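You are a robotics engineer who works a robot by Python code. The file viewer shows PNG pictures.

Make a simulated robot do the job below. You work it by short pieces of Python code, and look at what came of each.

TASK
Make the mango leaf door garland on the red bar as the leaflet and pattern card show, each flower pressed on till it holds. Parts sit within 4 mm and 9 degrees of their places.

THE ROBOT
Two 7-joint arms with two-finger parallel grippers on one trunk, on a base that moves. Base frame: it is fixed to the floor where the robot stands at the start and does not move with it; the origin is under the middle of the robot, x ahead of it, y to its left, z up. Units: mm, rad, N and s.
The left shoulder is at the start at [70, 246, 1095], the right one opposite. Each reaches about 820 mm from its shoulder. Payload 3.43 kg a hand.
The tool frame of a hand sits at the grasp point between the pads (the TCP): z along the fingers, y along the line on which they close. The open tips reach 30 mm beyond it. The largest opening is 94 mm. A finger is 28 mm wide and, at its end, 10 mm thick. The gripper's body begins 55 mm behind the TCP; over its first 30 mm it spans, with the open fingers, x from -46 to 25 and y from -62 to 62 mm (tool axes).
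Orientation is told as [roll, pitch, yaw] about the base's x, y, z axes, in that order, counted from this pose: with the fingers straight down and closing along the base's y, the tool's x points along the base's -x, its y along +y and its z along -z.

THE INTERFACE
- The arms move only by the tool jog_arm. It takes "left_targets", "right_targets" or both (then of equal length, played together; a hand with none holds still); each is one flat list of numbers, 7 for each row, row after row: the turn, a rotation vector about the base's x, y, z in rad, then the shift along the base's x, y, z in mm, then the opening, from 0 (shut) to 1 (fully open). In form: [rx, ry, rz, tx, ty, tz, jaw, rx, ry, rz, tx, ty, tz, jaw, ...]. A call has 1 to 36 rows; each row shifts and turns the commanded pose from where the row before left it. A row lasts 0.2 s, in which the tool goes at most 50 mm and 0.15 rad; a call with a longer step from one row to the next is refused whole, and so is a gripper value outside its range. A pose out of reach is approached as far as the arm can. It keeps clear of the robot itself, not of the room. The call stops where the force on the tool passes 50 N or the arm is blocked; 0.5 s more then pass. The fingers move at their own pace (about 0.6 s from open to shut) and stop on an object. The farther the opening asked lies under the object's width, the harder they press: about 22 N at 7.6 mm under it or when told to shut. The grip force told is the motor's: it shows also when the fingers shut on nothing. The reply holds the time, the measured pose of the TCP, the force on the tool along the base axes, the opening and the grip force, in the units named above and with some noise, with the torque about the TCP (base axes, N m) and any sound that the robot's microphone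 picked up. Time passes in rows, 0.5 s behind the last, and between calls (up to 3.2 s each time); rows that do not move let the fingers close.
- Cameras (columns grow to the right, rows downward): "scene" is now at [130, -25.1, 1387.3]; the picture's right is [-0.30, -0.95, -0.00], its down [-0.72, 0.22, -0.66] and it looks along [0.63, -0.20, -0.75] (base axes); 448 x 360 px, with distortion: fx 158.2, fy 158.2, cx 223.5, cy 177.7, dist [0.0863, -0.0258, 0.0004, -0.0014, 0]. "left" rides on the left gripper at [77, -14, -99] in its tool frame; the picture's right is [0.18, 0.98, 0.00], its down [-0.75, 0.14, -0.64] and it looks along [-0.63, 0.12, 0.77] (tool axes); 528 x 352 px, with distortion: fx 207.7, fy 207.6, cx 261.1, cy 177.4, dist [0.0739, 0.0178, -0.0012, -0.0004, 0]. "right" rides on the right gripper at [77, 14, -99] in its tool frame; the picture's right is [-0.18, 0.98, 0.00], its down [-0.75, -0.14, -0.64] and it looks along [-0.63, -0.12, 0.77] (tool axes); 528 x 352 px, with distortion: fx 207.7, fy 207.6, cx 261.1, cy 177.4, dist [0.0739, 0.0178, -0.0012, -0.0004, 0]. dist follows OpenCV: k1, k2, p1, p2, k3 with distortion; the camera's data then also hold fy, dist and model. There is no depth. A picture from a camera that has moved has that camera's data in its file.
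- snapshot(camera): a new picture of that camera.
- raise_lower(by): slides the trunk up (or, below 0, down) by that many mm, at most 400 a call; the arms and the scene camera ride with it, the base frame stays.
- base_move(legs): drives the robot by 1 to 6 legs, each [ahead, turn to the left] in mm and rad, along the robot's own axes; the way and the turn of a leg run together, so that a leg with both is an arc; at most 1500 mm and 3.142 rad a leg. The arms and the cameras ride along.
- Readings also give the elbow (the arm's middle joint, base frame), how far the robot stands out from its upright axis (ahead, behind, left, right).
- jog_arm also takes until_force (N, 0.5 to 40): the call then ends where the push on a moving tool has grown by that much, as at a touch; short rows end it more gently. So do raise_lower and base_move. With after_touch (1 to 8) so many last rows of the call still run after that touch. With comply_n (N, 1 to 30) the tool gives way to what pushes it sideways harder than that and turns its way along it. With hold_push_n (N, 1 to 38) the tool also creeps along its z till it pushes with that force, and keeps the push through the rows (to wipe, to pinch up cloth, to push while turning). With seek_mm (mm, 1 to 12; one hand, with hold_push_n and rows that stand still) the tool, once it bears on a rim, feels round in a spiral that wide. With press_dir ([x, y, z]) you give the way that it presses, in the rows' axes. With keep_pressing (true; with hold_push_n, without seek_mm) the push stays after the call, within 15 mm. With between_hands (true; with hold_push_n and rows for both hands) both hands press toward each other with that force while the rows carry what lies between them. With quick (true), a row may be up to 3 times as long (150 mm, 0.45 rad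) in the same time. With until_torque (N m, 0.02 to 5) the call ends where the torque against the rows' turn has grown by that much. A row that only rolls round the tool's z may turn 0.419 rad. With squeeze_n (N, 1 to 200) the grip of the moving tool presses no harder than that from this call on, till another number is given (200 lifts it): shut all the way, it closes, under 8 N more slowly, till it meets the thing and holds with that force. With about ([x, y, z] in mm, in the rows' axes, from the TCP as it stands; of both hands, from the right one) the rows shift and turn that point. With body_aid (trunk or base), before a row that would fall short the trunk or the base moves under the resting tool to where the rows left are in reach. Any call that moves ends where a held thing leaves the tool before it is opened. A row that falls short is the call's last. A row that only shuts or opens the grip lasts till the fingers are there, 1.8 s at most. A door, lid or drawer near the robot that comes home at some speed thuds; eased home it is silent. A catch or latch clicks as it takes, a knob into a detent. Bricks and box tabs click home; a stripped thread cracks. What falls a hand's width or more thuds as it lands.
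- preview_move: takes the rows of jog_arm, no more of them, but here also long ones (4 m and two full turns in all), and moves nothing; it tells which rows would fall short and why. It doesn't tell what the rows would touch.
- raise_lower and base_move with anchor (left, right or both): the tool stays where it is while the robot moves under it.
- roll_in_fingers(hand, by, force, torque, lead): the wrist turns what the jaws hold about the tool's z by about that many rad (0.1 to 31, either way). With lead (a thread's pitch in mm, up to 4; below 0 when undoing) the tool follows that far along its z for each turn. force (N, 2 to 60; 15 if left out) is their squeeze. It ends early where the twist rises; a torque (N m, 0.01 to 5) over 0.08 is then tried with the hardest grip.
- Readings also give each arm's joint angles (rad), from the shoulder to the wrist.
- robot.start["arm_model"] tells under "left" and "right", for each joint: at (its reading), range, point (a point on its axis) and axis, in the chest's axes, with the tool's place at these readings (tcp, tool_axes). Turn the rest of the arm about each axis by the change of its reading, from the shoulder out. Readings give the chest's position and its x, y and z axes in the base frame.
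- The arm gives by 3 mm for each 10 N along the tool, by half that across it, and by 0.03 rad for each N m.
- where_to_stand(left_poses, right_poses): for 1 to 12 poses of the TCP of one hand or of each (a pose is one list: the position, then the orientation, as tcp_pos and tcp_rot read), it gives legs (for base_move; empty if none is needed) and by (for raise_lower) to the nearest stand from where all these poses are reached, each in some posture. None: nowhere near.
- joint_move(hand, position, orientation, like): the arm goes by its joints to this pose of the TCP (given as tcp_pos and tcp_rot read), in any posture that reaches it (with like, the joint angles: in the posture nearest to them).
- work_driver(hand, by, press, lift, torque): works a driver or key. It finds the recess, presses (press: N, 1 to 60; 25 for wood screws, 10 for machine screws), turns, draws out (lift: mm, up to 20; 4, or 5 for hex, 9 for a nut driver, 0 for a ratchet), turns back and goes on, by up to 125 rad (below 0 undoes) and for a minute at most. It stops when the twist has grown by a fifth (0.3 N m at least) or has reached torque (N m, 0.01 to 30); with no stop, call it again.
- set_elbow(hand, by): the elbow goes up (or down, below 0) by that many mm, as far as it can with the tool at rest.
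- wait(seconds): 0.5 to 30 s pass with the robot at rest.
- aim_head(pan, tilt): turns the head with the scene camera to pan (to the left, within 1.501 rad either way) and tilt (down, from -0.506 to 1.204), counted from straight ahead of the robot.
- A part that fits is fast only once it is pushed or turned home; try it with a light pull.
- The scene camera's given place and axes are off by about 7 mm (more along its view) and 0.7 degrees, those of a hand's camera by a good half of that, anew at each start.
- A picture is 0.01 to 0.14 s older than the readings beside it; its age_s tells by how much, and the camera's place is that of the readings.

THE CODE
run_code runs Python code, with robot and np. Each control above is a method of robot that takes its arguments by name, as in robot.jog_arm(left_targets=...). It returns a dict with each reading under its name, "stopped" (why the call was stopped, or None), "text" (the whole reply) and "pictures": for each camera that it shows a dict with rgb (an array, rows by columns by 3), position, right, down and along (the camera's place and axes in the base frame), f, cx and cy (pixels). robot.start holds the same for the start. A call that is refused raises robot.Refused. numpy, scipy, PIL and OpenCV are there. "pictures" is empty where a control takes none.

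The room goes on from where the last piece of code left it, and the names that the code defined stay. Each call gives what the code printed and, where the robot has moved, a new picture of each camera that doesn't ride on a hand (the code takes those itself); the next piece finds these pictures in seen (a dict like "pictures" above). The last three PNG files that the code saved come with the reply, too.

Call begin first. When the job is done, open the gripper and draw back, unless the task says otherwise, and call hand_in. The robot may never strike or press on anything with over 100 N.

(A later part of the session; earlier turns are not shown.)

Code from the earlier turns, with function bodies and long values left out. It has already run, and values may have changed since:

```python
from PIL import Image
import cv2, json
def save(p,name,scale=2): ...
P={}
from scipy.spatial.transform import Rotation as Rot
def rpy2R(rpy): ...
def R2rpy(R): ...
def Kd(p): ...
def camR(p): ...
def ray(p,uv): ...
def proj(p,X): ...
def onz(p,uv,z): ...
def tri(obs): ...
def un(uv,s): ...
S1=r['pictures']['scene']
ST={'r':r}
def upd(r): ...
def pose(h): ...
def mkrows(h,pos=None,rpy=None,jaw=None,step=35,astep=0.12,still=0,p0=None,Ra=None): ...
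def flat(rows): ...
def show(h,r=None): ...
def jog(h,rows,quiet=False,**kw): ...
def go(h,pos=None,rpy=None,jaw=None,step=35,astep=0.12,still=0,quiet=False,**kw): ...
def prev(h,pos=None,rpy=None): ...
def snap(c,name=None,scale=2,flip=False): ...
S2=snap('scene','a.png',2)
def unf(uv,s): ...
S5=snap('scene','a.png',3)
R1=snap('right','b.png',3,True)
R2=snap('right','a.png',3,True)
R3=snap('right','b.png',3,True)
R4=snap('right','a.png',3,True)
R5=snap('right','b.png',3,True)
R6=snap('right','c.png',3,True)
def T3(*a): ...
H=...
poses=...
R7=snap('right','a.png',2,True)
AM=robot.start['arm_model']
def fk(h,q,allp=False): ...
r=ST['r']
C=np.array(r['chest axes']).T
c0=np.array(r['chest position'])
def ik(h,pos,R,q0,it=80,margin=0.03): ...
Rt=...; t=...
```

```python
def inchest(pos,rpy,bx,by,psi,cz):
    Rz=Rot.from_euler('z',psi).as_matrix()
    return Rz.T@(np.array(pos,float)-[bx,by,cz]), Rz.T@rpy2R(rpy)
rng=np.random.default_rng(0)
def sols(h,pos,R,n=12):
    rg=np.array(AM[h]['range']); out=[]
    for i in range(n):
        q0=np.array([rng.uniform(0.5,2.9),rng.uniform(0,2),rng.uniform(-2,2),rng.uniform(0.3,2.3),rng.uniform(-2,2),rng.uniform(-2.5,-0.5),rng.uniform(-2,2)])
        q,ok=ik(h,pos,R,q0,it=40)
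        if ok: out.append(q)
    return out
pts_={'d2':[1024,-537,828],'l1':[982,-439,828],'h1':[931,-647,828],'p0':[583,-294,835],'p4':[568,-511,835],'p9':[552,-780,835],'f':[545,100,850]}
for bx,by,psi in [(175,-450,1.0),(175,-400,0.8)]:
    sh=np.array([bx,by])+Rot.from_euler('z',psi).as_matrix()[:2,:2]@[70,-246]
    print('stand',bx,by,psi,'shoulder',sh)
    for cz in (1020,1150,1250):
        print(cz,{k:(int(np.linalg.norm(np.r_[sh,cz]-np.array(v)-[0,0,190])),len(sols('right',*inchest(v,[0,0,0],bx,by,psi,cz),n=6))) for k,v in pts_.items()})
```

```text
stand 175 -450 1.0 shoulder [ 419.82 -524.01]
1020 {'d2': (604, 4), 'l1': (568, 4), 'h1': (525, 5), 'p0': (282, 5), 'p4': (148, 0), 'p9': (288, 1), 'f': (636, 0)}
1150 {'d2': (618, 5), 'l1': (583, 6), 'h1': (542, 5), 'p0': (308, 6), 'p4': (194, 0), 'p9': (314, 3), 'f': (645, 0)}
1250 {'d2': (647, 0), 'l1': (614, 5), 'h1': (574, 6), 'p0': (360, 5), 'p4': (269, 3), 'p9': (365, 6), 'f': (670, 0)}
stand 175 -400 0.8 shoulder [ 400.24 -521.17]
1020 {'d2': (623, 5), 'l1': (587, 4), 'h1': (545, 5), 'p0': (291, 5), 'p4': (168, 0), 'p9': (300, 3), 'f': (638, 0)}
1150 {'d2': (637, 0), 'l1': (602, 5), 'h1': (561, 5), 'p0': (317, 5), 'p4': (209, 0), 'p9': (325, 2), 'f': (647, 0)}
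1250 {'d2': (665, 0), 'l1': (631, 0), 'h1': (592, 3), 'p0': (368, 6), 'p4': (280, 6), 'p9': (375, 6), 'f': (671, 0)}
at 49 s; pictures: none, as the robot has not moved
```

```python
go('right',[560,-380,1140],[0,0,0])
go('left',[560,220,1180],[0,0,0])
r=upd(robot.base_move(legs=[[0,np.pi/2]])); print(r['stopped'],r['robot x, y, heading'],r['chest position'],r['stands out'])
r=upd(robot.base_move(legs=[[-380,0]])); print(r['stopped'],r['robot x, y, heading'],r['chest position'])
r=upd(robot.base_move(legs=[[0,0.25-np.pi/2]])); print(r['text'])
upd(robot.aim_head(pan=-0.35,tilt=0.95))
```

```text
right pos [ 562.6 -382.1 1139. ] rot [0.0, -0.005, 0.001] F [ 0.8  0.3 -0.8] w 94.1 gf 0.0 stop None []
left pos [ 558.   218.8 1178.7] rot [-0.003, 0.0, -0.007] F [ 0.1 -0.7 -0.5] w 93.9 gf 0.1 stop None []
None [159.2, 0.9, 1.598] [161.5, -0.2, 1197.6] [456.0, 272.0, 553.0, 444.0]
None [171.4, -376.6, 1.598] [171.6, -375.4, 1197.3]
time: 61.4
left_tcp_pos: [480.9, -44.8, 1179.6]
left_tcp_rot: [-0.004, 0.001, 0.319]
left_force: [0.1, 0.3, 0.1]
left_moment: [-0.01, 0.01, 0.0]
left_grip_width: 93.9
left_grip_force: 0.0
left_joint angles: [1.92, 1.061, 1.719, 2.066, -0.278, -2.398, 1.991]
left_elbow: [237.3, 151.9, 1260.0]
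right_tcp_pos: [671.1, -613.2, 1140.4]
right_tcp_rot: [-0.002, -0.005, 0.315]
right_force: [0.1, -0.3, 0.7]
right_moment: [-0.02, -0.04, 0.0]
right_grip_width: 94.1
right_grip_force: 0.0
right_joint angles: [2.936, -0.201, -0.524, 2.03, 0.66, -1.232, -0.314]
right_elbow: [380.8, -522.7, 1474.3]
trunk travel left (down, up): [-777.0, 63.0]
robot x, y, heading: [169.9, -377.8, 0.316]
stands out: [456.0, 272.0, 554.0, 443.0]
chest position: [171.8, -375.4, 1195.5]
chest axes: [[0.9507, 0.3101, -0.0001], [-0.3101, 0.9507, -0.0004], [0.0, 0.0004, 1.0]]
head pan, tilt: [-0.4, 0.801]
at 63 s; pictures: scene
```

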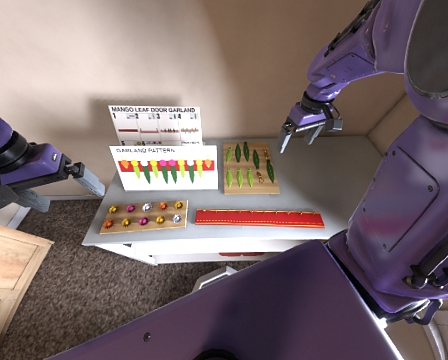

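```python
go('right',[620,-530,980],[0,0,0],still=2)
A=[];B=[]
for i in range(10):
    r=upd(robot.wait(seconds=0.5)); p=robot.snapshot(camera='right')['pictures']['right']
    t,R=pose('right')
    A.append(np.r_[t,np.array(r['right_tcp_rot'])*1000, np.array(r['right_joint angles'])*1000]); B.append(np.r_[p['position'],R.T@(p['position']-t),Rot.from_matrix(camR(p)).as_rotvec()*1000])
print(np.array(A)); print(np.array(B))
r=robot.snapshot(camera='right'); print(r.keys())
print(type(ST['r']['right_tcp_rot']),ST['r']['right_tcp_rot'])
```

```text
right pos [ 620.3 -529.8  980.3] rot [0.0, 0.002, -0.001] F [ 0.   0.  -0.6] w 94.1 gf 0.1 stop None []
[[ 620.4 -529.7  980.5    2.     2.    -1.  2721.  -229.  -206.  2297.   752.  -630.  -143. ]
 [ 620.5 -529.8  980.6    2.     0.    -1.  2723.  -229.  -206.  2297.   752.  -630.  -143. ]
 [ 620.5 -529.8  980.6    2.     0.    -1.  2723.  -229.  -206.  2297.   752.  -630.  -143. ]
 [ 620.5 -529.8  980.6    2.     0.    -1.  2723.  -229.  -206.  2297.   752.  -630.  -143. ]
 [ 620.5 -529.8  980.6    2.     0.    -1.  2723.  -229.  -206.  2297.   752.  -630.  -143. ]
 [ 620.5 -529.8  980.6    2.     0.    -1.  2723.  -229.  -206.  2297.   752.  -630.  -143. ]
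 [ 620.5 -529.8  980.6    2.     0.    -1.  2723.  -229.  -206.  2297.   752.  -630.  -143. ]
 [ 620.5 -529.8  980.6    2.     2.    -1.  2723.  -229.  -206.  2297.   752.  -630.  -143. ]
 [ 620.5 -529.8  980.6    2.     0.    -1.  2723.  -229.  -206.  2297.   752.  -630.  -143. ]
 [ 620.5 -529.8  980.6    2.     0.    -1.  2723.  -229.  -206.  2297.   752.  -630.  -143. ]]
[[ 543.5  -515.6  1079.9    77.11   14.22  -99.22 1957.58 1623.64  590.91]
 [ 543.6  -515.6  1080.     76.91   14.32  -99.37 1957.58 1623.72  591.03]
 [ 543.5  -515.6  1080.     77.01   14.32  -99.37 1957.47 1623.82  590.98]
 [ 543.5  -515.6  1080.     77.01   14.32  -99.37 1957.34 1623.83  590.97]
 [ 543.5  -515.6  1080.     77.01   14.32  -99.37 1957.34 1623.83  590.97]
 [ 543.5  -515.6  1080.     77.01   14.32  -99.37 1957.44 1623.8   591.02]
 [ 543.5  -515.6  1080.     77.01   14.32  -99.37 1957.44 1623.8   591.02]
 [ 543.5  -515.6  1080.     77.21   14.32  -99.22 1957.42 1623.86  590.97]
 [ 543.5  -515.6  1080.     77.01   14.32  -99.37 1957.47 1623.82  590.98]
 [ 543.5  -515.6  1080.     77.01   14.32  -99.37 1957.47 1623.82  590.98]]
dict_keys(['stopped', 'text', 'taken', 'pictures'])
<class 'list'> [0.002, 0.0, -0.001]
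at 69 s; pictures: scene
```

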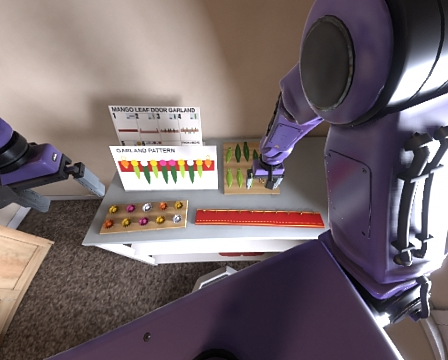

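```python
def settle(h='right',t=0.5):
    return upd(robot.wait(seconds=t))
def view(h,pos=None,rpy=None,name=None,**kw):
    if pos is not None or rpy is not None: go(h,pos,rpy,quiet=True,**kw)
    settle(); p=snap(h,name,3,True); p['q']=ST['r'][h+'_joint angles']; return p
CV=[]
lst=[([600,-450,900],[0,0,0]),([560,-450,870],[0,0,0]),([540,-520,930],[0,-0.3,0]),([600,-600,900],[0,0,0]),([590,-620,880],[0,0,0.7]),([560,-560,900],[0,0,1.4]),([560,-450,950],[0,0,0.7]),
     ([570,-430,900],[0,0,-0.7]),([550,-450,900],[0,0,-1.4]),([600,-450,930],[0.35,0,-0.3]),([600,-560,930],[-0.35,0,0]),([620,-450,900],[0,0.3,0])]
for pos,rpy in lst:
    rows=mkrows('right',pos,rpy,step=50,astep=0.15)
    t=robot.preview_move(right_targets=flat(rows))['text']
    if 'every row' not in t: print(pos,rpy,t); continue
    CV.append(view('right',pos,rpy)); print(pos,rpy,pose('right')[0],ST['r']['right_joint angles'],ST['r']['right_elbow'])
def sheet(ps,name,cols=3,scale=1,flip=True):
    ims=[np.rot90(p['rgb'],2) if flip else p['rgb'] for p in ps]
    while len(ims)%cols: ims.append(np.zeros_like(ims[0]))
    im=np.vstack([np.hstack(ims[i:i+cols]) for i in range(0,len(ims),cols)])
    Image.fromarray(im).resize((int(im.shape[1]*scale),int(im.shape[0]*scale)),Image.LANCZOS).save(name)
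sheet(CV,'a.png')
```

```text
[600, -450, 900] [0, 0, 0] [ 599.6 -452.8  901. ] [2.494, -0.262, 0.04, 2.213, 0.723, -0.365, -0.005] [474.7, -456.0, 1402.0]
[560, -450, 870] [0, 0, 0] [ 563.1 -446.9  871.6] [2.417, -0.227, 0.122, 2.281, 0.716, -0.164, -0.068] [491.8, -459.3, 1389.3]
[540, -520, 930] [0, -0.3, 0] right hand would fall short: row 2, 3 (row 2: joint 4 at its end (1 is at the shoulder); short by 14.0 mm and 0.035 rad; the last pose is in reach with the trunk moved by -300.0 mm; with body_aid the robot looks for a place from which the rows are in reach)
[600, -600, 900] [0, 0, 0] [ 596.4 -601.6  897.9] [2.512, 0.129, -0.309, 2.332, 0.461, -0.218, -0.354] [509.5, -573.3, 1412.4]
[590, -620, 880] [0, 0, 0.7] [ 589.2 -619.6  879.2] [2.478, 0.274, -0.333, 2.32, 0.054, -0.131, -0.801] [525.1, -613.8, 1397.5]
[560, -560, 900] [0, 0, 1.4] [ 561.4 -559.8  898. ] [2.553, 0.131, -0.159, 2.449, -0.201, -0.106, -1.033] [502.7, -569.8, 1419.8]
[560, -450, 950] [0, 0, 0.7] [ 559.3 -450.1  952.5] [2.747, -0.173, 0.157, 2.395, 0.41, -0.394, -0.367] [424.9, -495.9, 1446.5]
[570, -430, 900] [0, 0, -0.7] [ 571.2 -430.3  897.7] [2.527, -0.281, 0.152, 2.265, 0.635, -0.3, 0.84] [461.4, -453.4, 1406.6]
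[550, -450, 900] [0, 0, -1.4] [ 549.1 -452.2  901. ] [2.566, -0.276, 0.143, 2.368, 0.831, -0.253, 1.295] [457.0, -455.9, 1415.0]
[600, -450, 930] [0.35, 0, -0.3] [ 600.9 -449.2  929.6] [2.587, 0.33, 0.054, 2.375, 0.082, -0.042, 0.396] [505.6, -624.3, 1414.3]
[600, -560, 930] [-0.35, 0, 0] [ 599.  -558.6  932. ] [2.562, -0.291, -0.079, 2.3, 0.026, -0.459, 0.6] [455.1, -457.9, 1412.7]
[620, -450, 900] [0, 0.3, 0] [ 619.7 -446.2  899.5] [2.33, 0.052, 0.093, 1.925, 0.211, -0.805, 0.562] [533.6, -530.2, 1373.3]
at 95 s; pictures: scene, a.png
```

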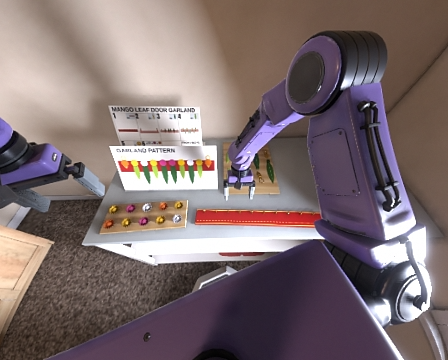

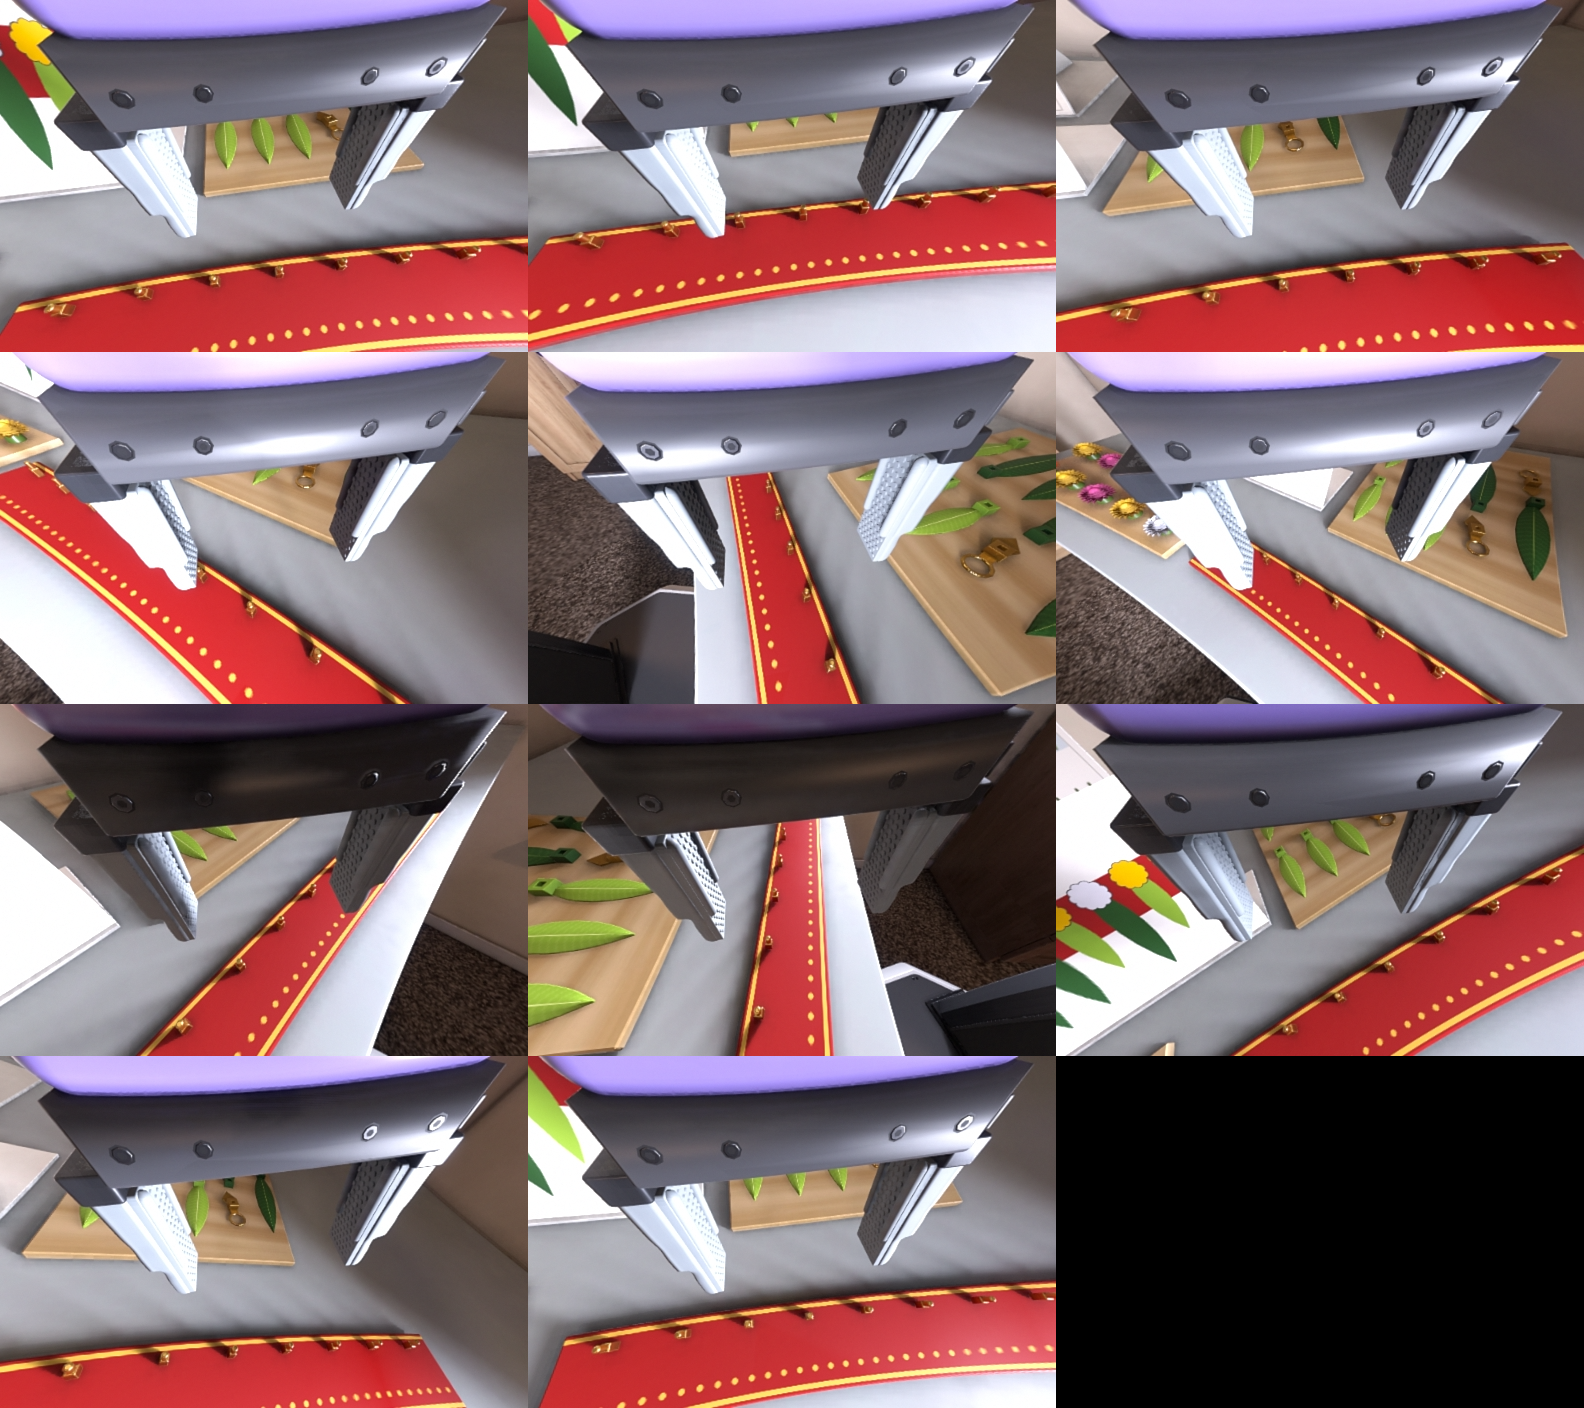

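```python
from scipy import ndimage as ndi
from scipy.optimize import least_squares
def dots(p):
    im=p['rgb'].astype(float); Rr,G,B_=im[...,0],im[...,1],im[...,2]
    red=(Rr>110)&(G<0.45*Rr)&(B_<0.5*Rr)
    yel=(Rr>140)&(G>0.55*Rr)&(B_<0.85*G)
    lab,n=ndi.label(yel); out=[]
    for i,sl in enumerate(ndi.find_objects(lab)):
        m=lab==i+1; a=m.sum()
        if a<3 or a>140: continue
        if sl[0].start<4 or sl[1].start<4 or sl[0].stop>348 or sl[1].stop>524: continue
        d2=ndi.binary_dilation(m,iterations=2); ring=ndi.binary_dilation(m,iterations=3)&~d2
        if red[ring].mean()<0.9: continue
        g0=np.median(G[ring]); w=np.clip(G-g0,0,None)*d2
        yy,xx=np.nonzero(d2); ww=w[yy,xx]
        out.append([(xx*ww).sum()/ww.sum(),(yy*ww).sum()/ww.sum()])
    return np.array(out)
D=[dots(p) for p in CV]
import matplotlib; matplotlib.use('Agg')
import matplotlib.pyplot as plt
fig,ax=plt.subplots(2,1,figsize=(16,8))
for a,z in zip(ax,(798,804)):
  for i,(p,d) in enumerate(zip(CV,D)):
    X=onz(p,d,z); a.plot(-X[:,1],X[:,0],'.',label=str(i))
  a.set_ylim(495,545); a.grid()
ax[0].legend(); plt.savefig('a.png'); plt.close()
print([len(d) for d in D])
```

```text
Traceback (most recent call last):
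  File "code20", line 20, in <module>
    import matplotlib; matplotlib.use('Agg')
    ^^^^^^^^^^^^^^^^^
ModuleNotFoundError: No module named 'matplotlib'
at 95 s; pictures: none, as the robot has not moved
```

```python
for i,(p,d) in enumerate(zip(CV,D)):
    X=onz(p,d,802); X=X[np.argsort(-X[:,1])]
    print(i,len(d),X[[0,-1],:2].round(1).tolist(),'dy',np.round(np.diff(X[:,1]),1)[:12])
```

```text
0 16 [[535.2, -414.5], [522.8, -616.4]] dy [-13.4 -13.6 -13.3 -13.6 -13.3 -13.4 -13.6 -13.3 -13.5 -13.5 -13.4 -13.6]
1 26 [[541.4, -293.4], [521.5, -629.9]] dy [-13.3 -13.2 -13.6 -13.3 -13.4 -13.4 -13.3 -13.6 -13.3 -13.4 -13.6 -13.4]
2 12 [[523.2, -616.0], [514.3, -763.6]] dy [-13.3 -13.6 -13.3 -13.3 -13.6 -13.3 -13.5 -13.5 -13.3 -13.6 -13.3]
3 25 [[542.6, -322.3], [523.2, -644.3]] dy [-13.4 -13.3 -13.4 -13.4 -13.2 -13.6 -13.2 -13.3 -13.5 -13.3 -13.6 -13.2]
4 20 [[543.9, -364.6], [528.3, -618.0]] dy [-13.4 -13.2 -13.5 -13.2 -13.2 -13.5 -13.1 -13.6 -13.1 -13.4 -13.4 -13.3]
5 13 [[540.0, -364.2], [530.2, -524.6]] dy [-13.4 -13.2 -13.6 -13.1 -13.4 -13.5 -13.2 -13.6 -13.2 -13.3 -13.6 -13.4]
6 11 [[537.5, -371.2], [529.5, -505.8]] dy [-13.3 -13.6 -13.3 -13.4 -13.6 -13.3 -13.7 -13.3 -13.3 -13.8]
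7 16 [[539.0, -383.6], [526.7, -584.6]] dy [-13.6 -13.3 -13.3 -13.6 -13.3 -13.6 -13.2 -13.4 -13.6 -13.3 -13.3 -13.5]
8 13 [[533.3, -415.4], [523.8, -577.0]] dy [-13.4 -13.6 -13.4 -13.6 -13.3 -13.4 -13.6 -13.4 -13.4 -13.5 -13.3 -13.6]
9 12 [[521.4, -653.2], [512.5, -802.0]] dy [-13.5 -13.6 -13.4 -13.6 -13.6 -13.4 -13.7 -13.4 -13.5 -13.7 -13.5]
10 22 [[542.9, -333.6], [523.8, -644.1]] dy [-13.3 -13.5 -13.6 -13.3 -13.6 -13.4 -13.4 -13.7 -13.4 -13.7 -13.3 -13.4]
at 95 s; pictures: none, as the robot has not moved
```

```python
def corr(p,c):
    q=dict(p); Rc=camR(p); Rn=Rc@Rot.from_rotvec(np.array(c[3:6])/1000).as_matrix()
    q['position']=p['position']+Rc@np.array(c[:3]); q['right'],q['down'],q['along']=Rn.T
    return q
OB=[]
for p,d in zip(CV,D):
    X=onz(p,d,802); k=np.round((-293.4-X[:,1])/13.42).astype(int); OB.append((p,d,k))
def res(x,per=False):
    c=x[:6]; out=[]
    for p,d,k in OB:
        X=x[6:9]+np.outer(k,x[9:12])
        e=(proj(corr(p,c),X)-d); out.append(e if per else e.ravel())
    return out if per else np.concatenate(out)
x0=np.r_[np.zeros(6),541.4,-293.4,802,-0.8,-13.4,0]
s=least_squares(res,x0,loss='soft_l1',f_scale=0.5)
print(s.x, np.sqrt(np.mean(res(s.x)**2)))
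cov=np.linalg.inv(s.jac.T@s.jac)*np.mean(res(s.x)**2); print(np.sqrt(np.diag(cov)))
for e in res(s.x,True): print(e.mean(0),e.std(0))
CAL={'right':s.x[:6].copy()}
# nominal mount from data
M=[(p['tcp'][1].T@(p['position']-p['tcp'][0]),Rot.from_matrix(p['tcp'][1].T@camR(p))) for p in CV]
print(np.array([m[0] for m in M])); mR=Rot.concatenate([m[1] for m in M]).mean(); print(mR.as_matrix().round(4).tolist(), np.array([(m[1]*mR.inv()).as_rotvec()*1000 for m in M]))
```

```text
[   1.73   -2.29   10.89    5.19    1.76   -2.6   545.85 -292.78  791.53   -0.75  -13.4     0.08] 4.284645000946746
[1.98 2.51 2.05 9.19 7.19 6.56 1.28 1.35 3.35 0.05 0.08 0.13]
[ 0.19 -0.54] [0.15 0.29]
[-0.52  0.79] [0.63 0.12]
[0.17 0.16] [0.54 0.11]
[-0.25 -0.05] [0.26 0.06]
[ 0.61 -0.1 ] [0.16 0.63]
[0.52 0.45] [0.11 0.12]
[ 0.04 -0.2 ] [0.07 0.17]
[-0.01 -0.83] [0.12 0.89]
[-0.29  0.28] [0.17 0.27]
[ 0.22 -0.15] [0.07 0.21]
[-2.65 -4.66] [ 8.98 14.02]
[[  75.72   16.12 -100.5 ]
 [  78.51   14.92  -99.11]
 [  76.3    14.3   -99.79]
 [  76.42   13.75  -99.97]
 [  76.93   13.86 -100.59]
 [  77.71   13.97  -99.06]
 [  78.42   15.26 -100.1 ]
 [  78.73   16.23 -100.19]
 [  78.32   16.18 -100.62]
 [  76.83   16.1  -100.92]
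 [  75.63   14.23 -100.26]]
[[-0.1837, -0.7536, -0.6311], [0.983, -0.1409, -0.1179], [-0.0001, -0.642, 0.7667]] [[-1.05  2.06  0.95]
 [ 2.14 -0.2   0.25]
 [-1.49  1.47 -0.31]
 [-0.65 -0.77  0.42]
 [-0.26  0.01  1.29]
 [ 3.59 -0.48  0.28]
 [ 1.1  -1.19 -1.69]
 [-1.12 -1.5  -0.23]
 [-1.74  2.55 -0.3 ]
 [-0.73 -1.64 -1.83]
 [ 0.21 -0.31  1.17]]
at 95 s; pictures: none, as the robot has not moved
```

```python
e=res(s.x,True)
OB=[(p,d[np.linalg.norm(ee,axis=1)<3],k[np.linalg.norm(ee,axis=1)<3]) for (p,d,k),ee in zip(OB,e)]
OB0=OB
s=least_squares(res,x0)
print(s.x, np.sqrt(np.mean(res(s.x)**2)))
cov=np.linalg.inv(s.jac.T@s.jac)*np.mean(res(s.x)**2); print(np.sqrt(np.diag(cov)))
for e in res(s.x,True): print(e.mean(0),e.std(0))
mRm=mR.as_matrix(); mt=np.array([77.,14,-99])
def fromtcp(p):
    q=dict(p); t,R=p['tcp']; q['position']=t+R@mt; q['right'],q['down'],q['along']=(R@mRm).T; return q
OB=[(fromtcp(p),d,k) for p,d,k in OB0]
s2=least_squares(res,x0)
print(s2.x, np.sqrt(np.mean(res(s2.x)**2)))
for e in res(s2.x,True): print(e.mean(0),e.std(0))
OB=OB0
for p in CV:
    t,R=p['tcp']; print(p['position']-R@mt-t, p['age_s'])
```

```text
[   1.35   -2.32   10.49    4.99    3.19   -2.57  545.55 -292.68  792.13   -0.75  -13.41    0.05] 0.516656749863783
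[0.18 0.24 0.19 0.84 0.66 0.6  0.11 0.11 0.28 0.   0.01 0.01]
[ 0.2  -0.58] [0.2  0.25]
[-0.41  0.8 ] [0.47 0.07]
[0.25 0.24] [0.45 0.07]
[-0.3  -0.02] [0.24 0.11]
[ 0.79 -0.08] [0.11 0.68]
[0.65 0.46] [0.12 0.07]
[-0.07 -0.08] [0.07 0.15]
[-0.15 -0.59] [0.13 0.77]
[-0.34  0.26] [0.12 0.25]
[ 0.27 -0.15] [0.04 0.18]
[ 0.08 -0.36] [0.17 0.19]
[   0.84   -2.93    5.81   -6.      4.48    6.29  545.34 -293.05  797.91   -0.82  -13.4    -0.1 ] 0.8608887326182991
[1.71 1.21] [0.34 0.25]
[-0.94 -0.27] [0.46 0.14]
[0.02 0.19] [0.13 0.09]
[-0.35  0.18] [0.13 0.16]
[1.54 0.49] [0.13 0.45]
[-0.82 -0.28] [0.36 0.1 ]
[-0.76  0.24] [0.1  0.31]
[ 0.59 -0.63] [0.11 0.52]
[ 0.46 -1.25] [0.25 0.49]
[ 0.15 -1.12] [0.07 0.12]
[-0.94  0.54] [0.28 0.41]
[1.29 2.12 1.5 ] 0.055
[-1.51  0.92  0.12] 0.041
[0.7  0.31 0.79] 0.029
[0.61 0.18 0.97] 0.049
[0.14 0.05 1.59] 0.053
[-0.52 -0.48  0.06] 0.025
[-0.26  1.88  1.1 ] 0.048
[1.9  2.08 1.19] 0.052
[-0.83  1.82  2.27] 0.041
[0.18 2.63 1.09] 0.029
[1.68 0.23 0.79] 0.05
at 95 s; pictures: none, as the robot has not moved
```

```python
def res2(x,per=False):
    c=x[:6]; out=[]
    for p,d,k in OB:
        X=x[6:9]+np.outer(k,x[9:12])
        q=corr(p,c); q['f']=p['f']+x[12]; q['fy']=p['fy']+x[13]; q['cx']=p['cx']+x[14]; q['cy']=p['cy']+x[15]; q['dist']=p['dist']+np.r_[x[16:18]/100,0,0,0]
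        e=(proj(q,X)-d); out.append(e if per else e.ravel())
    return out if per else np.concatenate(out)
s3=least_squares(res2,np.r_[s.x,np.zeros(6)]); print(s3.x,np.sqrt(np.mean(res2(s3.x)**2)))
for e in res2(s3.x,True): print(e.mean(0),e.std(0))
def res3(x,per=False):
    c=x[:6]; out=[]
    for i,(p,d,k) in enumerate(OB):
        X=x[6:9]+np.outer(k,x[9:12])
        q=corr(p,c); q['position']=q['position']+x[12+3*i:15+3*i]
        e=(proj(q,X)-d); out.append(e if per else e.ravel()/0.1)
    return out if per else np.concatenate(out+[x[12:]/1.0])
s4=least_squares(res3,np.r_[s.x,np.zeros(3*len(OB))]); print(s4.x[:12]); print(s4.x[12:].reshape(-1,3))
for e in res3(s4.x,True): print(e.mean(0),e.std(0))
```

```text
[   0.4    -2.38   11.46    4.89    1.38   -4.94  545.44 -292.94  791.64   -0.74  -13.4     0.08   -1.93   -2.85   -1.69   -0.4     1.05   -0.52] 0.424415598749499
[ 0.3  -0.59] [0.2  0.21]
[-0.3   0.64] [0.31 0.11]
[0.27 0.27] [0.51 0.07]
[-0.03 -0.11] [0.16 0.07]
[ 0.31 -0.4 ] [0.35 0.43]
[0.29 0.59] [0.15 0.12]
[-0.14  0.1 ] [0.1  0.11]
[-0.4  -0.54] [0.15 0.43]
[-0.31  0.2 ] [0.15 0.46]
[0.08 0.19] [0.06 0.19]
[ 0.08 -0.22] [0.15 0.12]
[   1.8    -2.71    8.69   -0.75    1.08   -0.59  546.22 -292.65  793.38   -0.8   -13.4     0.04]
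[[ 0.05  0.08 -0.09]
 [ 1.06 -0.59 -0.39]
 [-0.06  0.57  1.07]
 [ 0.14 -0.25 -0.51]
 [-0.77 -0.37  0.78]
 [ 0.08  0.61  0.56]
 [ 0.17 -0.32 -0.31]
 [-0.12  0.92  0.5 ]
 [ 0.61 -0.41 -1.17]
 [-0.8  -0.18 -0.17]
 [-0.36 -0.06 -0.28]]
[-0.01  0.  ] [0.09 0.11]
[-0. -0.] [0.12 0.05]
[0. 0.] [0.09 0.06]
[-0.    0.01] [0.08 0.07]
[ 0.02 -0.  ] [0.08 0.08]
[ 0. -0.] [0.08 0.08]
[-0. -0.] [0.07 0.09]
[0.01 0.  ] [0.07 0.1 ]
[ 0. -0.] [0.1 0.1]
[ 0. -0.] [0.04 0.04]
[0. 0.] [0.09 0.07]
at 95 s; pictures: none, as the robot has not moved
```

```python
CAL['right']=s4.x[:6].copy()
DOT0=s4.x[6:9].copy(); DOTV=s4.x[9:12].copy()
MNT={'right':(mt,mRm)}
def cal(p,h='right'): return corr(p,CAL[h])
def toolpose(p,h='right'):
    t_,R_=MNT[h]; R=camR(p)@R_.T; return p['position']-R@t_,R
def crop(p,uv,half=30,scale=8,marks=(),flip=True,gain=1.0,lines=()):
    u0,v0=int(round(uv[0]))-half,int(round(uv[1]))-half
    M=np.array([[1/scale,0,u0+0.5/scale-0.5],[0,1/scale,v0+0.5/scale-0.5]])
    im=cv2.warpAffine(p['rgb'],M,(2*half*scale,2*half*scale),flags=cv2.INTER_CUBIC|cv2.WARP_INVERSE_MAP)
    if gain!=1: im=(255*(im/255.)**(1/gain)).astype(np.uint8)
    f=lambda m:(int(round((m[0]-u0+0.5)*scale-0.5)),int(round((m[1]-v0+0.5)*scale-0.5)))
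    for m in marks: cv2.drawMarker(im,f(m),(0,255,255),cv2.MARKER_CROSS,9,1)
    for L in lines: cv2.polylines(im,[np.array([f(m) for m in L],np.int32)],True,(0,255,255),1,cv2.LINE_AA)
    return np.ascontiguousarray(np.rot90(im,2)) if flip else im
def tile(ims,name,cols=4):
    ims=list(ims)
    while len(ims)%cols: ims.append(np.zeros_like(ims[0]))
    Image.fromarray(np.vstack([np.hstack(ims[i:i+cols]) for i in range(0,len(ims),cols)])).save(name)
p=CV[0]; t,R=toolpose(p); q=cal(p)
ims=[]
for sy in (1,-1):
    pts=np.array([[14,47*sy,30],[-14,47*sy,30],[14,57*sy,30]])@R.T+t
    uv=proj(q,pts); ims.append(crop(p,uv.mean(0),40,8,marks=uv))
tile(ims,'a.png',2)
CVc=[]
for i,p in enumerate(CV):
    q=cal(p); q['position']=q['position']+s4.x[12+3*i:15+3*i]; CVc.append(q)
ub=DOTV/np.linalg.norm(DOTV); ub[2]=0; vb=np.array([-ub[1],ub[0],0])  # ub along the bar to the right, vb away from the robot
print(ub,vb)
P3=np.array([577,-457.7,805])
tile([crop(q,proj(q,P3),20,10) for q in CVc if 20<proj(q,P3)[1]<200 and 20<proj(q,P3)[0]<500],'b.png',4)
```

```text
[-0.06 -1.    0.  ] [ 1.   -0.06  0.  ]
at 95 s; pictures: a.png, b.png
```

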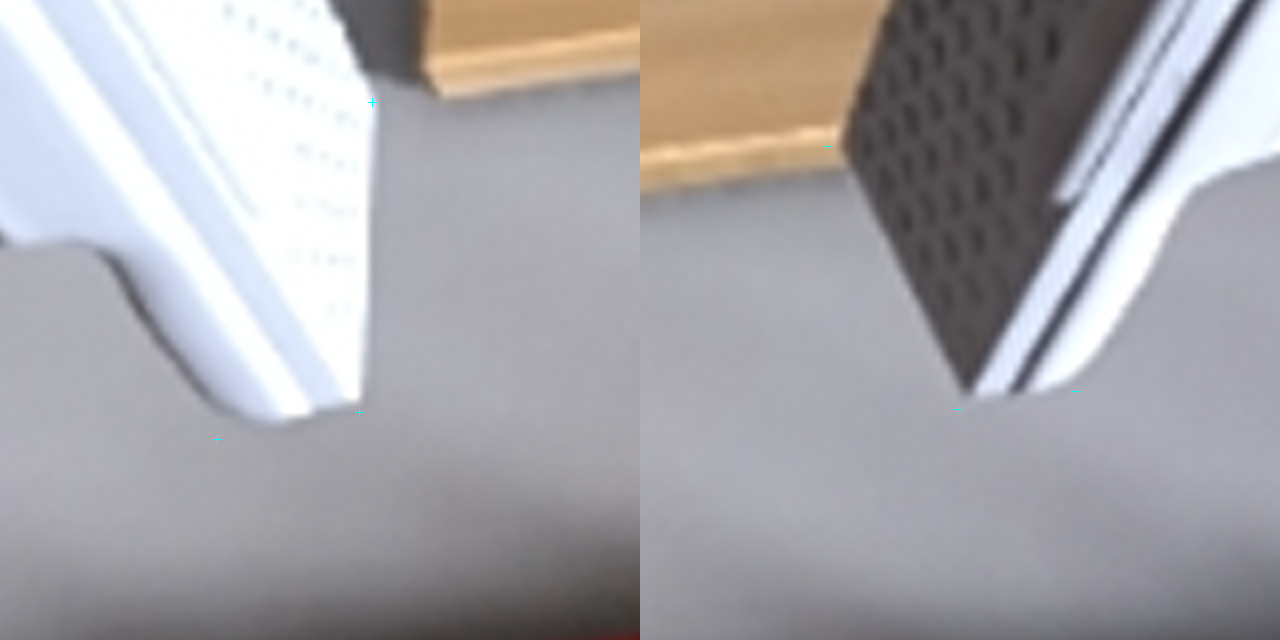

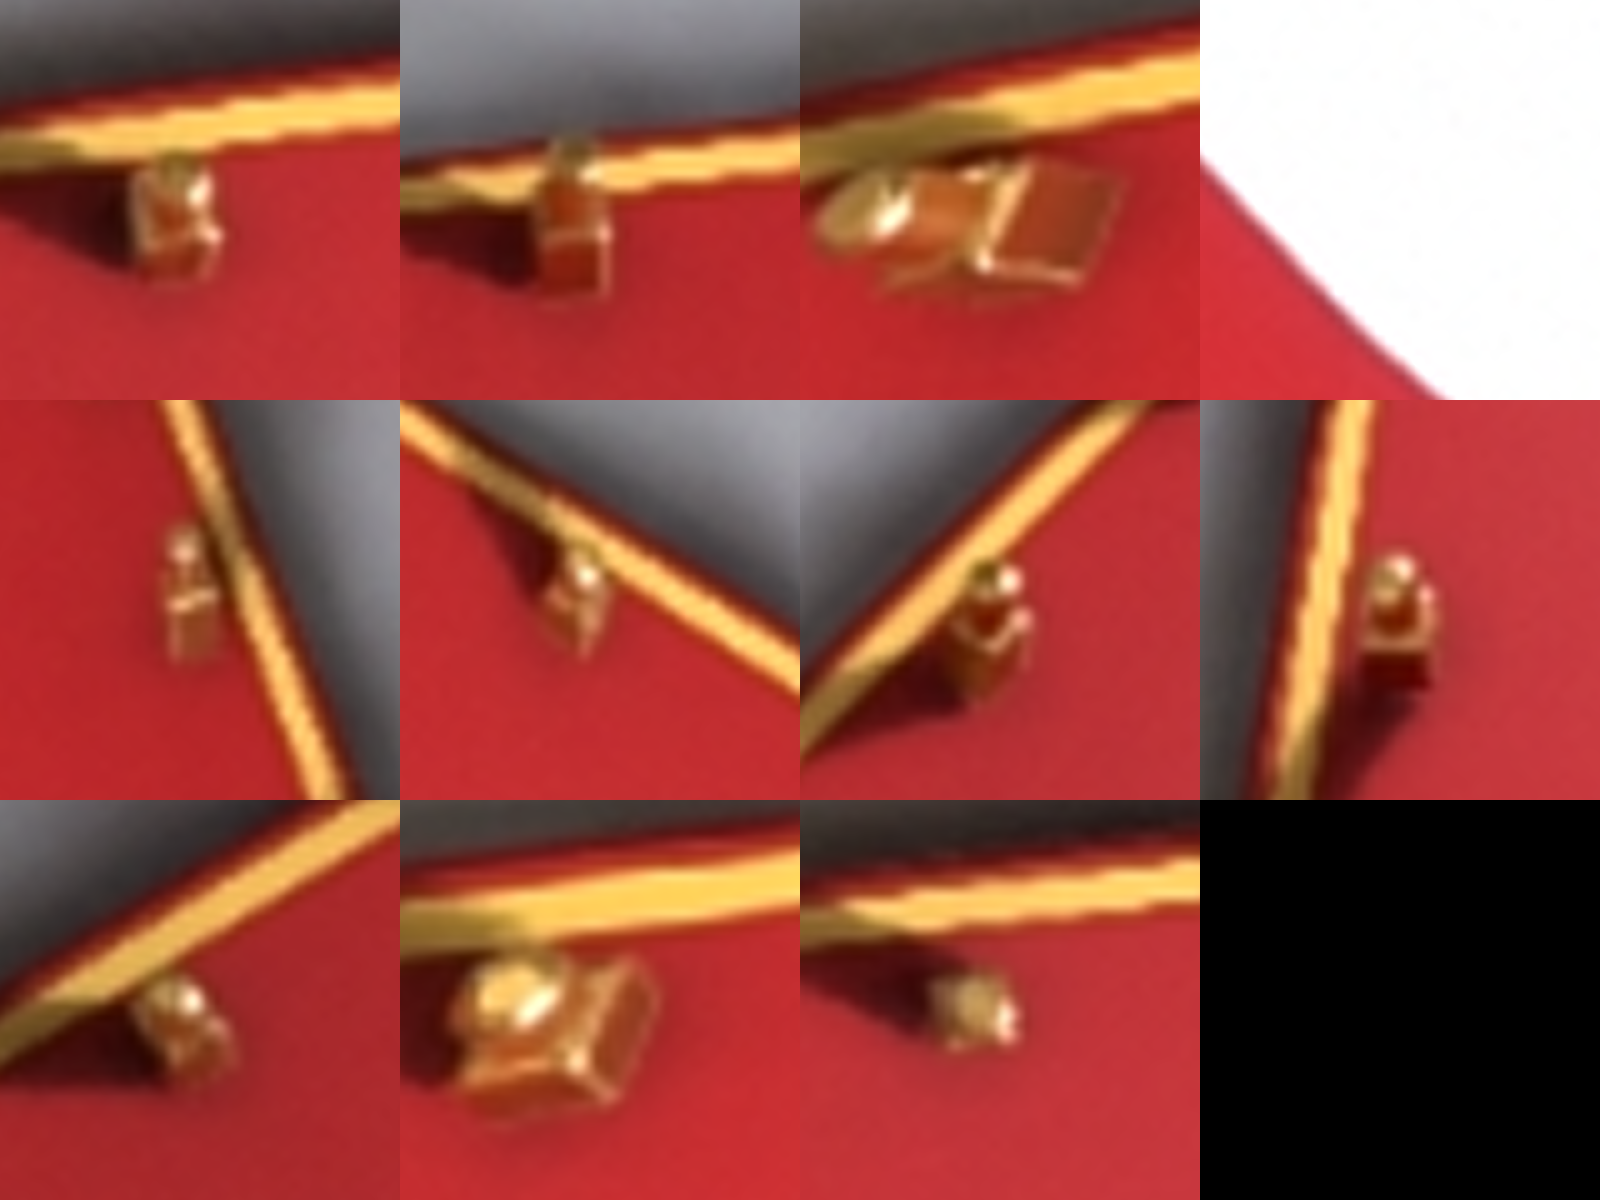

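```python
go('right',[650,-500,1080],[0,0,0.3])
r=upd(robot.base_move(legs=[[0,-0.3]])); print(r['stopped'],r['robot x, y, heading'],r['chest position'])
r=upd(robot.raise_lower(by=-70)); print(r['stopped'],r['chest position']); show('right'); show('left')
upd(robot.aim_head(pan=-0.1,tilt=0.95))
PV=[]
for pos,rpy in [([620,-460,900],[0,-0.4,0]),([630,-465,856],[0,-0.75,0]),([600,-465,856],[0,-0.75,0])]:
    rows=mkrows('right',pos,rpy,step=50,astep=0.15)
    t=robot.preview_move(right_targets=flat(rows))['text']
    if 'every row' not in t: print(pos,rpy,t); continue
    PV.append(view('right',pos,rpy)); print(pos,rpy,pose('right')[0],ST['r']['right_joint angles'],ST['r']['right_elbow'])
sheet(PV,'a.png',2,1.5)
```

```text
right pos [ 651.9 -504.  1080.9] rot [0.0, 0.0, 0.298] F [-0.2 -0.8  0.3] w 94.1 gf 0.0 stop None []
None [169.5, -380.0, 0.005] [171.5, -376.4, 1196.4]
None [171.4, -377.0, 1128.4]
right pos [ 590.7 -642.9 1010.7] rot [0.001, 0.002, -0.011] F [-0.2  0.1  0.2] w 94.1 gf 0.0 stop None []
left pos [ 567.4 -154.6 1111.5] rot [-0.002, 0.002, 0.01] F [0.2 0.3 0. ] w 93.9 gf 0.1 stop None []
[620, -460, 900] [0, -0.4, 0] [ 621.1 -458.3  900. ] [2.522, 0.038, 0.543, 2.157, -1.339, -0.56, 1.897] [431.3, -615.7, 1347.7]
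[630, -465, 856] [0, -0.75, 0] [ 630.5 -466.3  858.2] [2.332, -0.045, 0.499, 2.238, -2.166, -0.93, 2.889] [469.4, -593.4, 1303.5]
[600, -465, 856] [0, -0.75, 0] [ 598.  -466.2  855.7] [2.29, 0.007, 0.56, 2.323, -2.11, -1.103, 2.929] [478.7, -607.1, 1298.6]
at 108 s; pictures: scene, a.png
```

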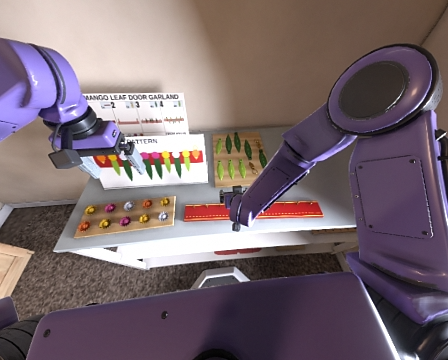

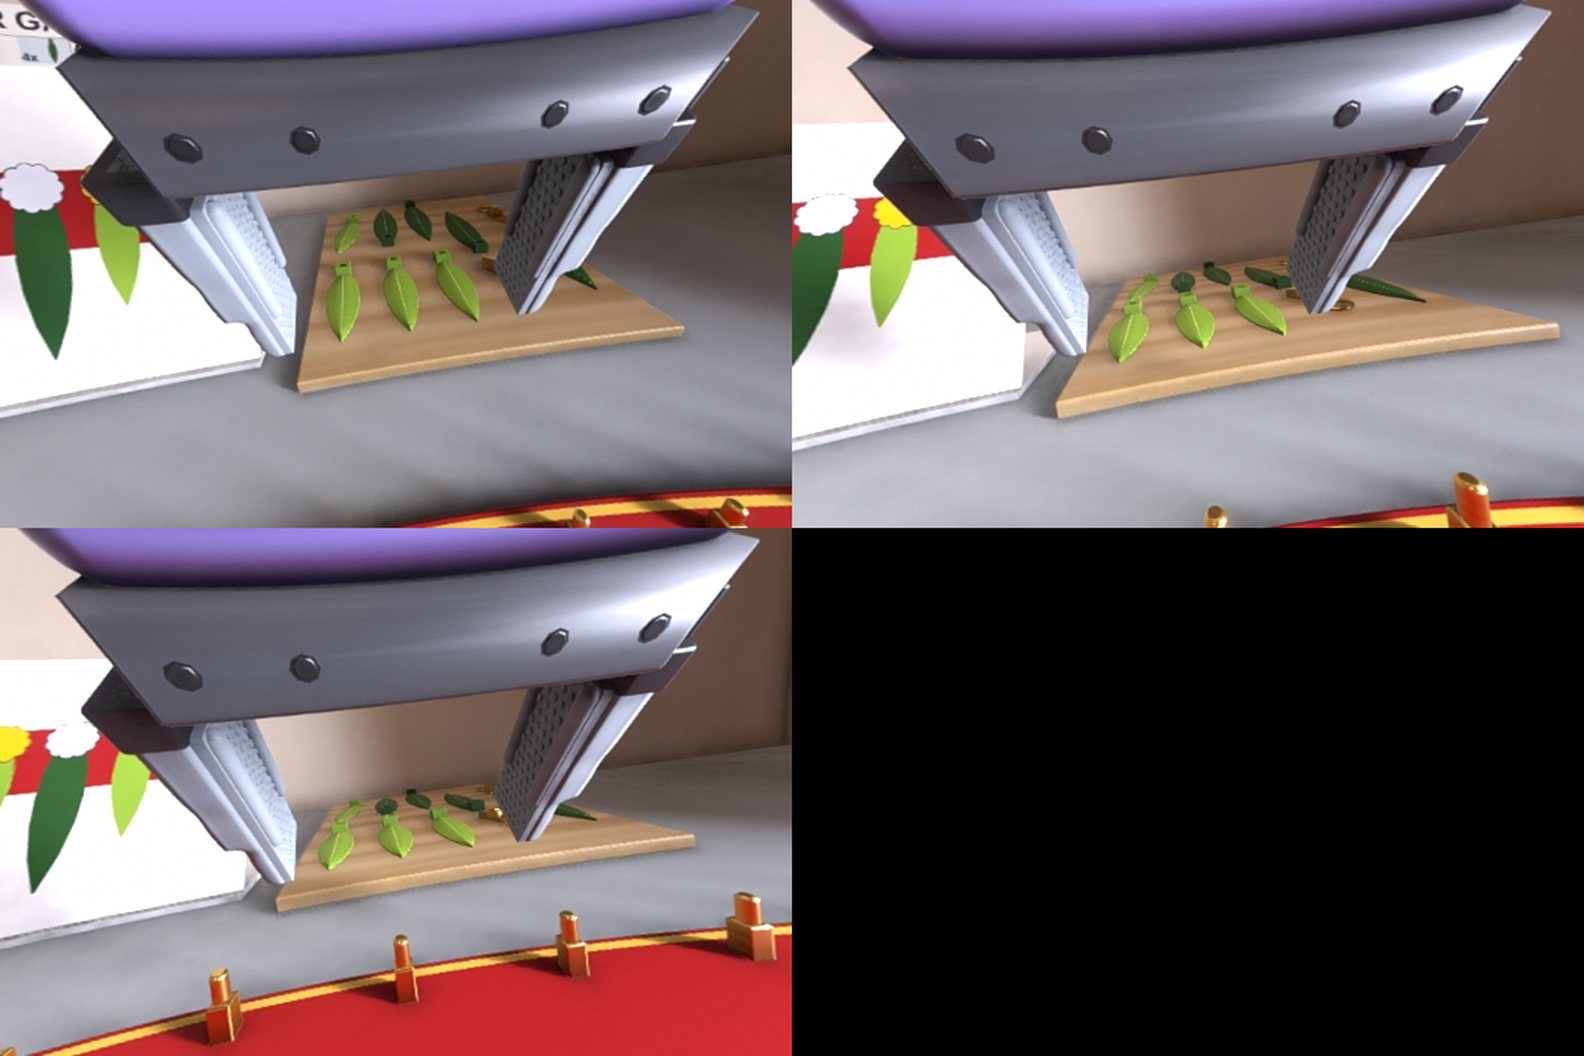

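```python
go('right',[620,-460,900],[0,-0.4,0],quiet=True); go('right',[620,-460,930],[0,0,0]); print(ST['r']['right_joint angles'])
ez=np.array([0,0,1.])
def box(c,a,b,u,v): return np.array([c+u*sa*a/2+v*sb*b/2 for sa,sb in ((1,1),(1,-1),(-1,-1),(-1,1))])
def circ(c,d,n=16): return np.array([c+d/2*np.array([np.cos(t),np.sin(t),0]) for t in np.linspace(0,2*np.pi,n,endpoint=False)])
def postlines(q,c,a=8,b=6,h1=11,d=4.5,h2=22):
    return [proj(q,box(c,a,b,vb,ub)),proj(q,box(c+ez*h1,a,b,vb,ub)),proj(q,circ(c+ez*h2,d))]
# stud tops picked from the earlier crops
def uncrop(p,ctr,xy,half,scale):
    u0,v0=int(round(ctr[0]))-half,int(round(ctr[1]))-half
    n=2*half*scale; x=n-1-xy[0]; y=n-1-xy[1]
    return np.array([(x+0.5)/scale-0.5+u0,(y+0.5)/scale-0.5+v0])
pk={0:(178,178),1:(175,158),2:(62,208),4:(183,142),5:(178,165),6:(193,175),7:(192,175),8:(170,192),9:(110,195),10:(178,200)}
X,e=tri([(CVc[i],uncrop(CVc[i],proj(CVc[i],P3),xy,20,10)) for i,xy in pk.items()]); print(X,e)
c3=np.array([X[0],X[1],DOT0[2]+0.4])
print('rel to dots',(c3-DOT0)@ub,(c3-DOT0)@vb)
q=cal(PV[2]); allv=[CVc[i] for i in (0,1,2,4,6,7,9)]+[q]
tile([crop(q,proj(q,P3),20 if i<7 else 40,10 if i<7 else 5,lines=postlines(q,c3,h2=X[2]-c3[2])) for i,q in enumerate(allv)],'b.png',4)
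tile([crop(q,proj(q,P3+ub*54*k),36,10) for k in (0,1)],'a.png',2)
```

```text
right pos [ 619.8 -458.3  929.9] rot [0.002, 0.001, 0.003] F [-0.5 -0.3 -0.7] w 94.1 gf 0.0 stop None []
[2.332, 0.312, 0.724, 1.908, -0.623, -1.091, 1.351]
[ 576.4  -455.53  812.26] [0.11, 0.13, 0.44, 0.32, 0.58, 0.33, 0.45, 0.41, 0.95, 1.13]
rel to dots 160.79892547994606 39.78718947644619
at 111 s; pictures: scene, b.png, a.png
```

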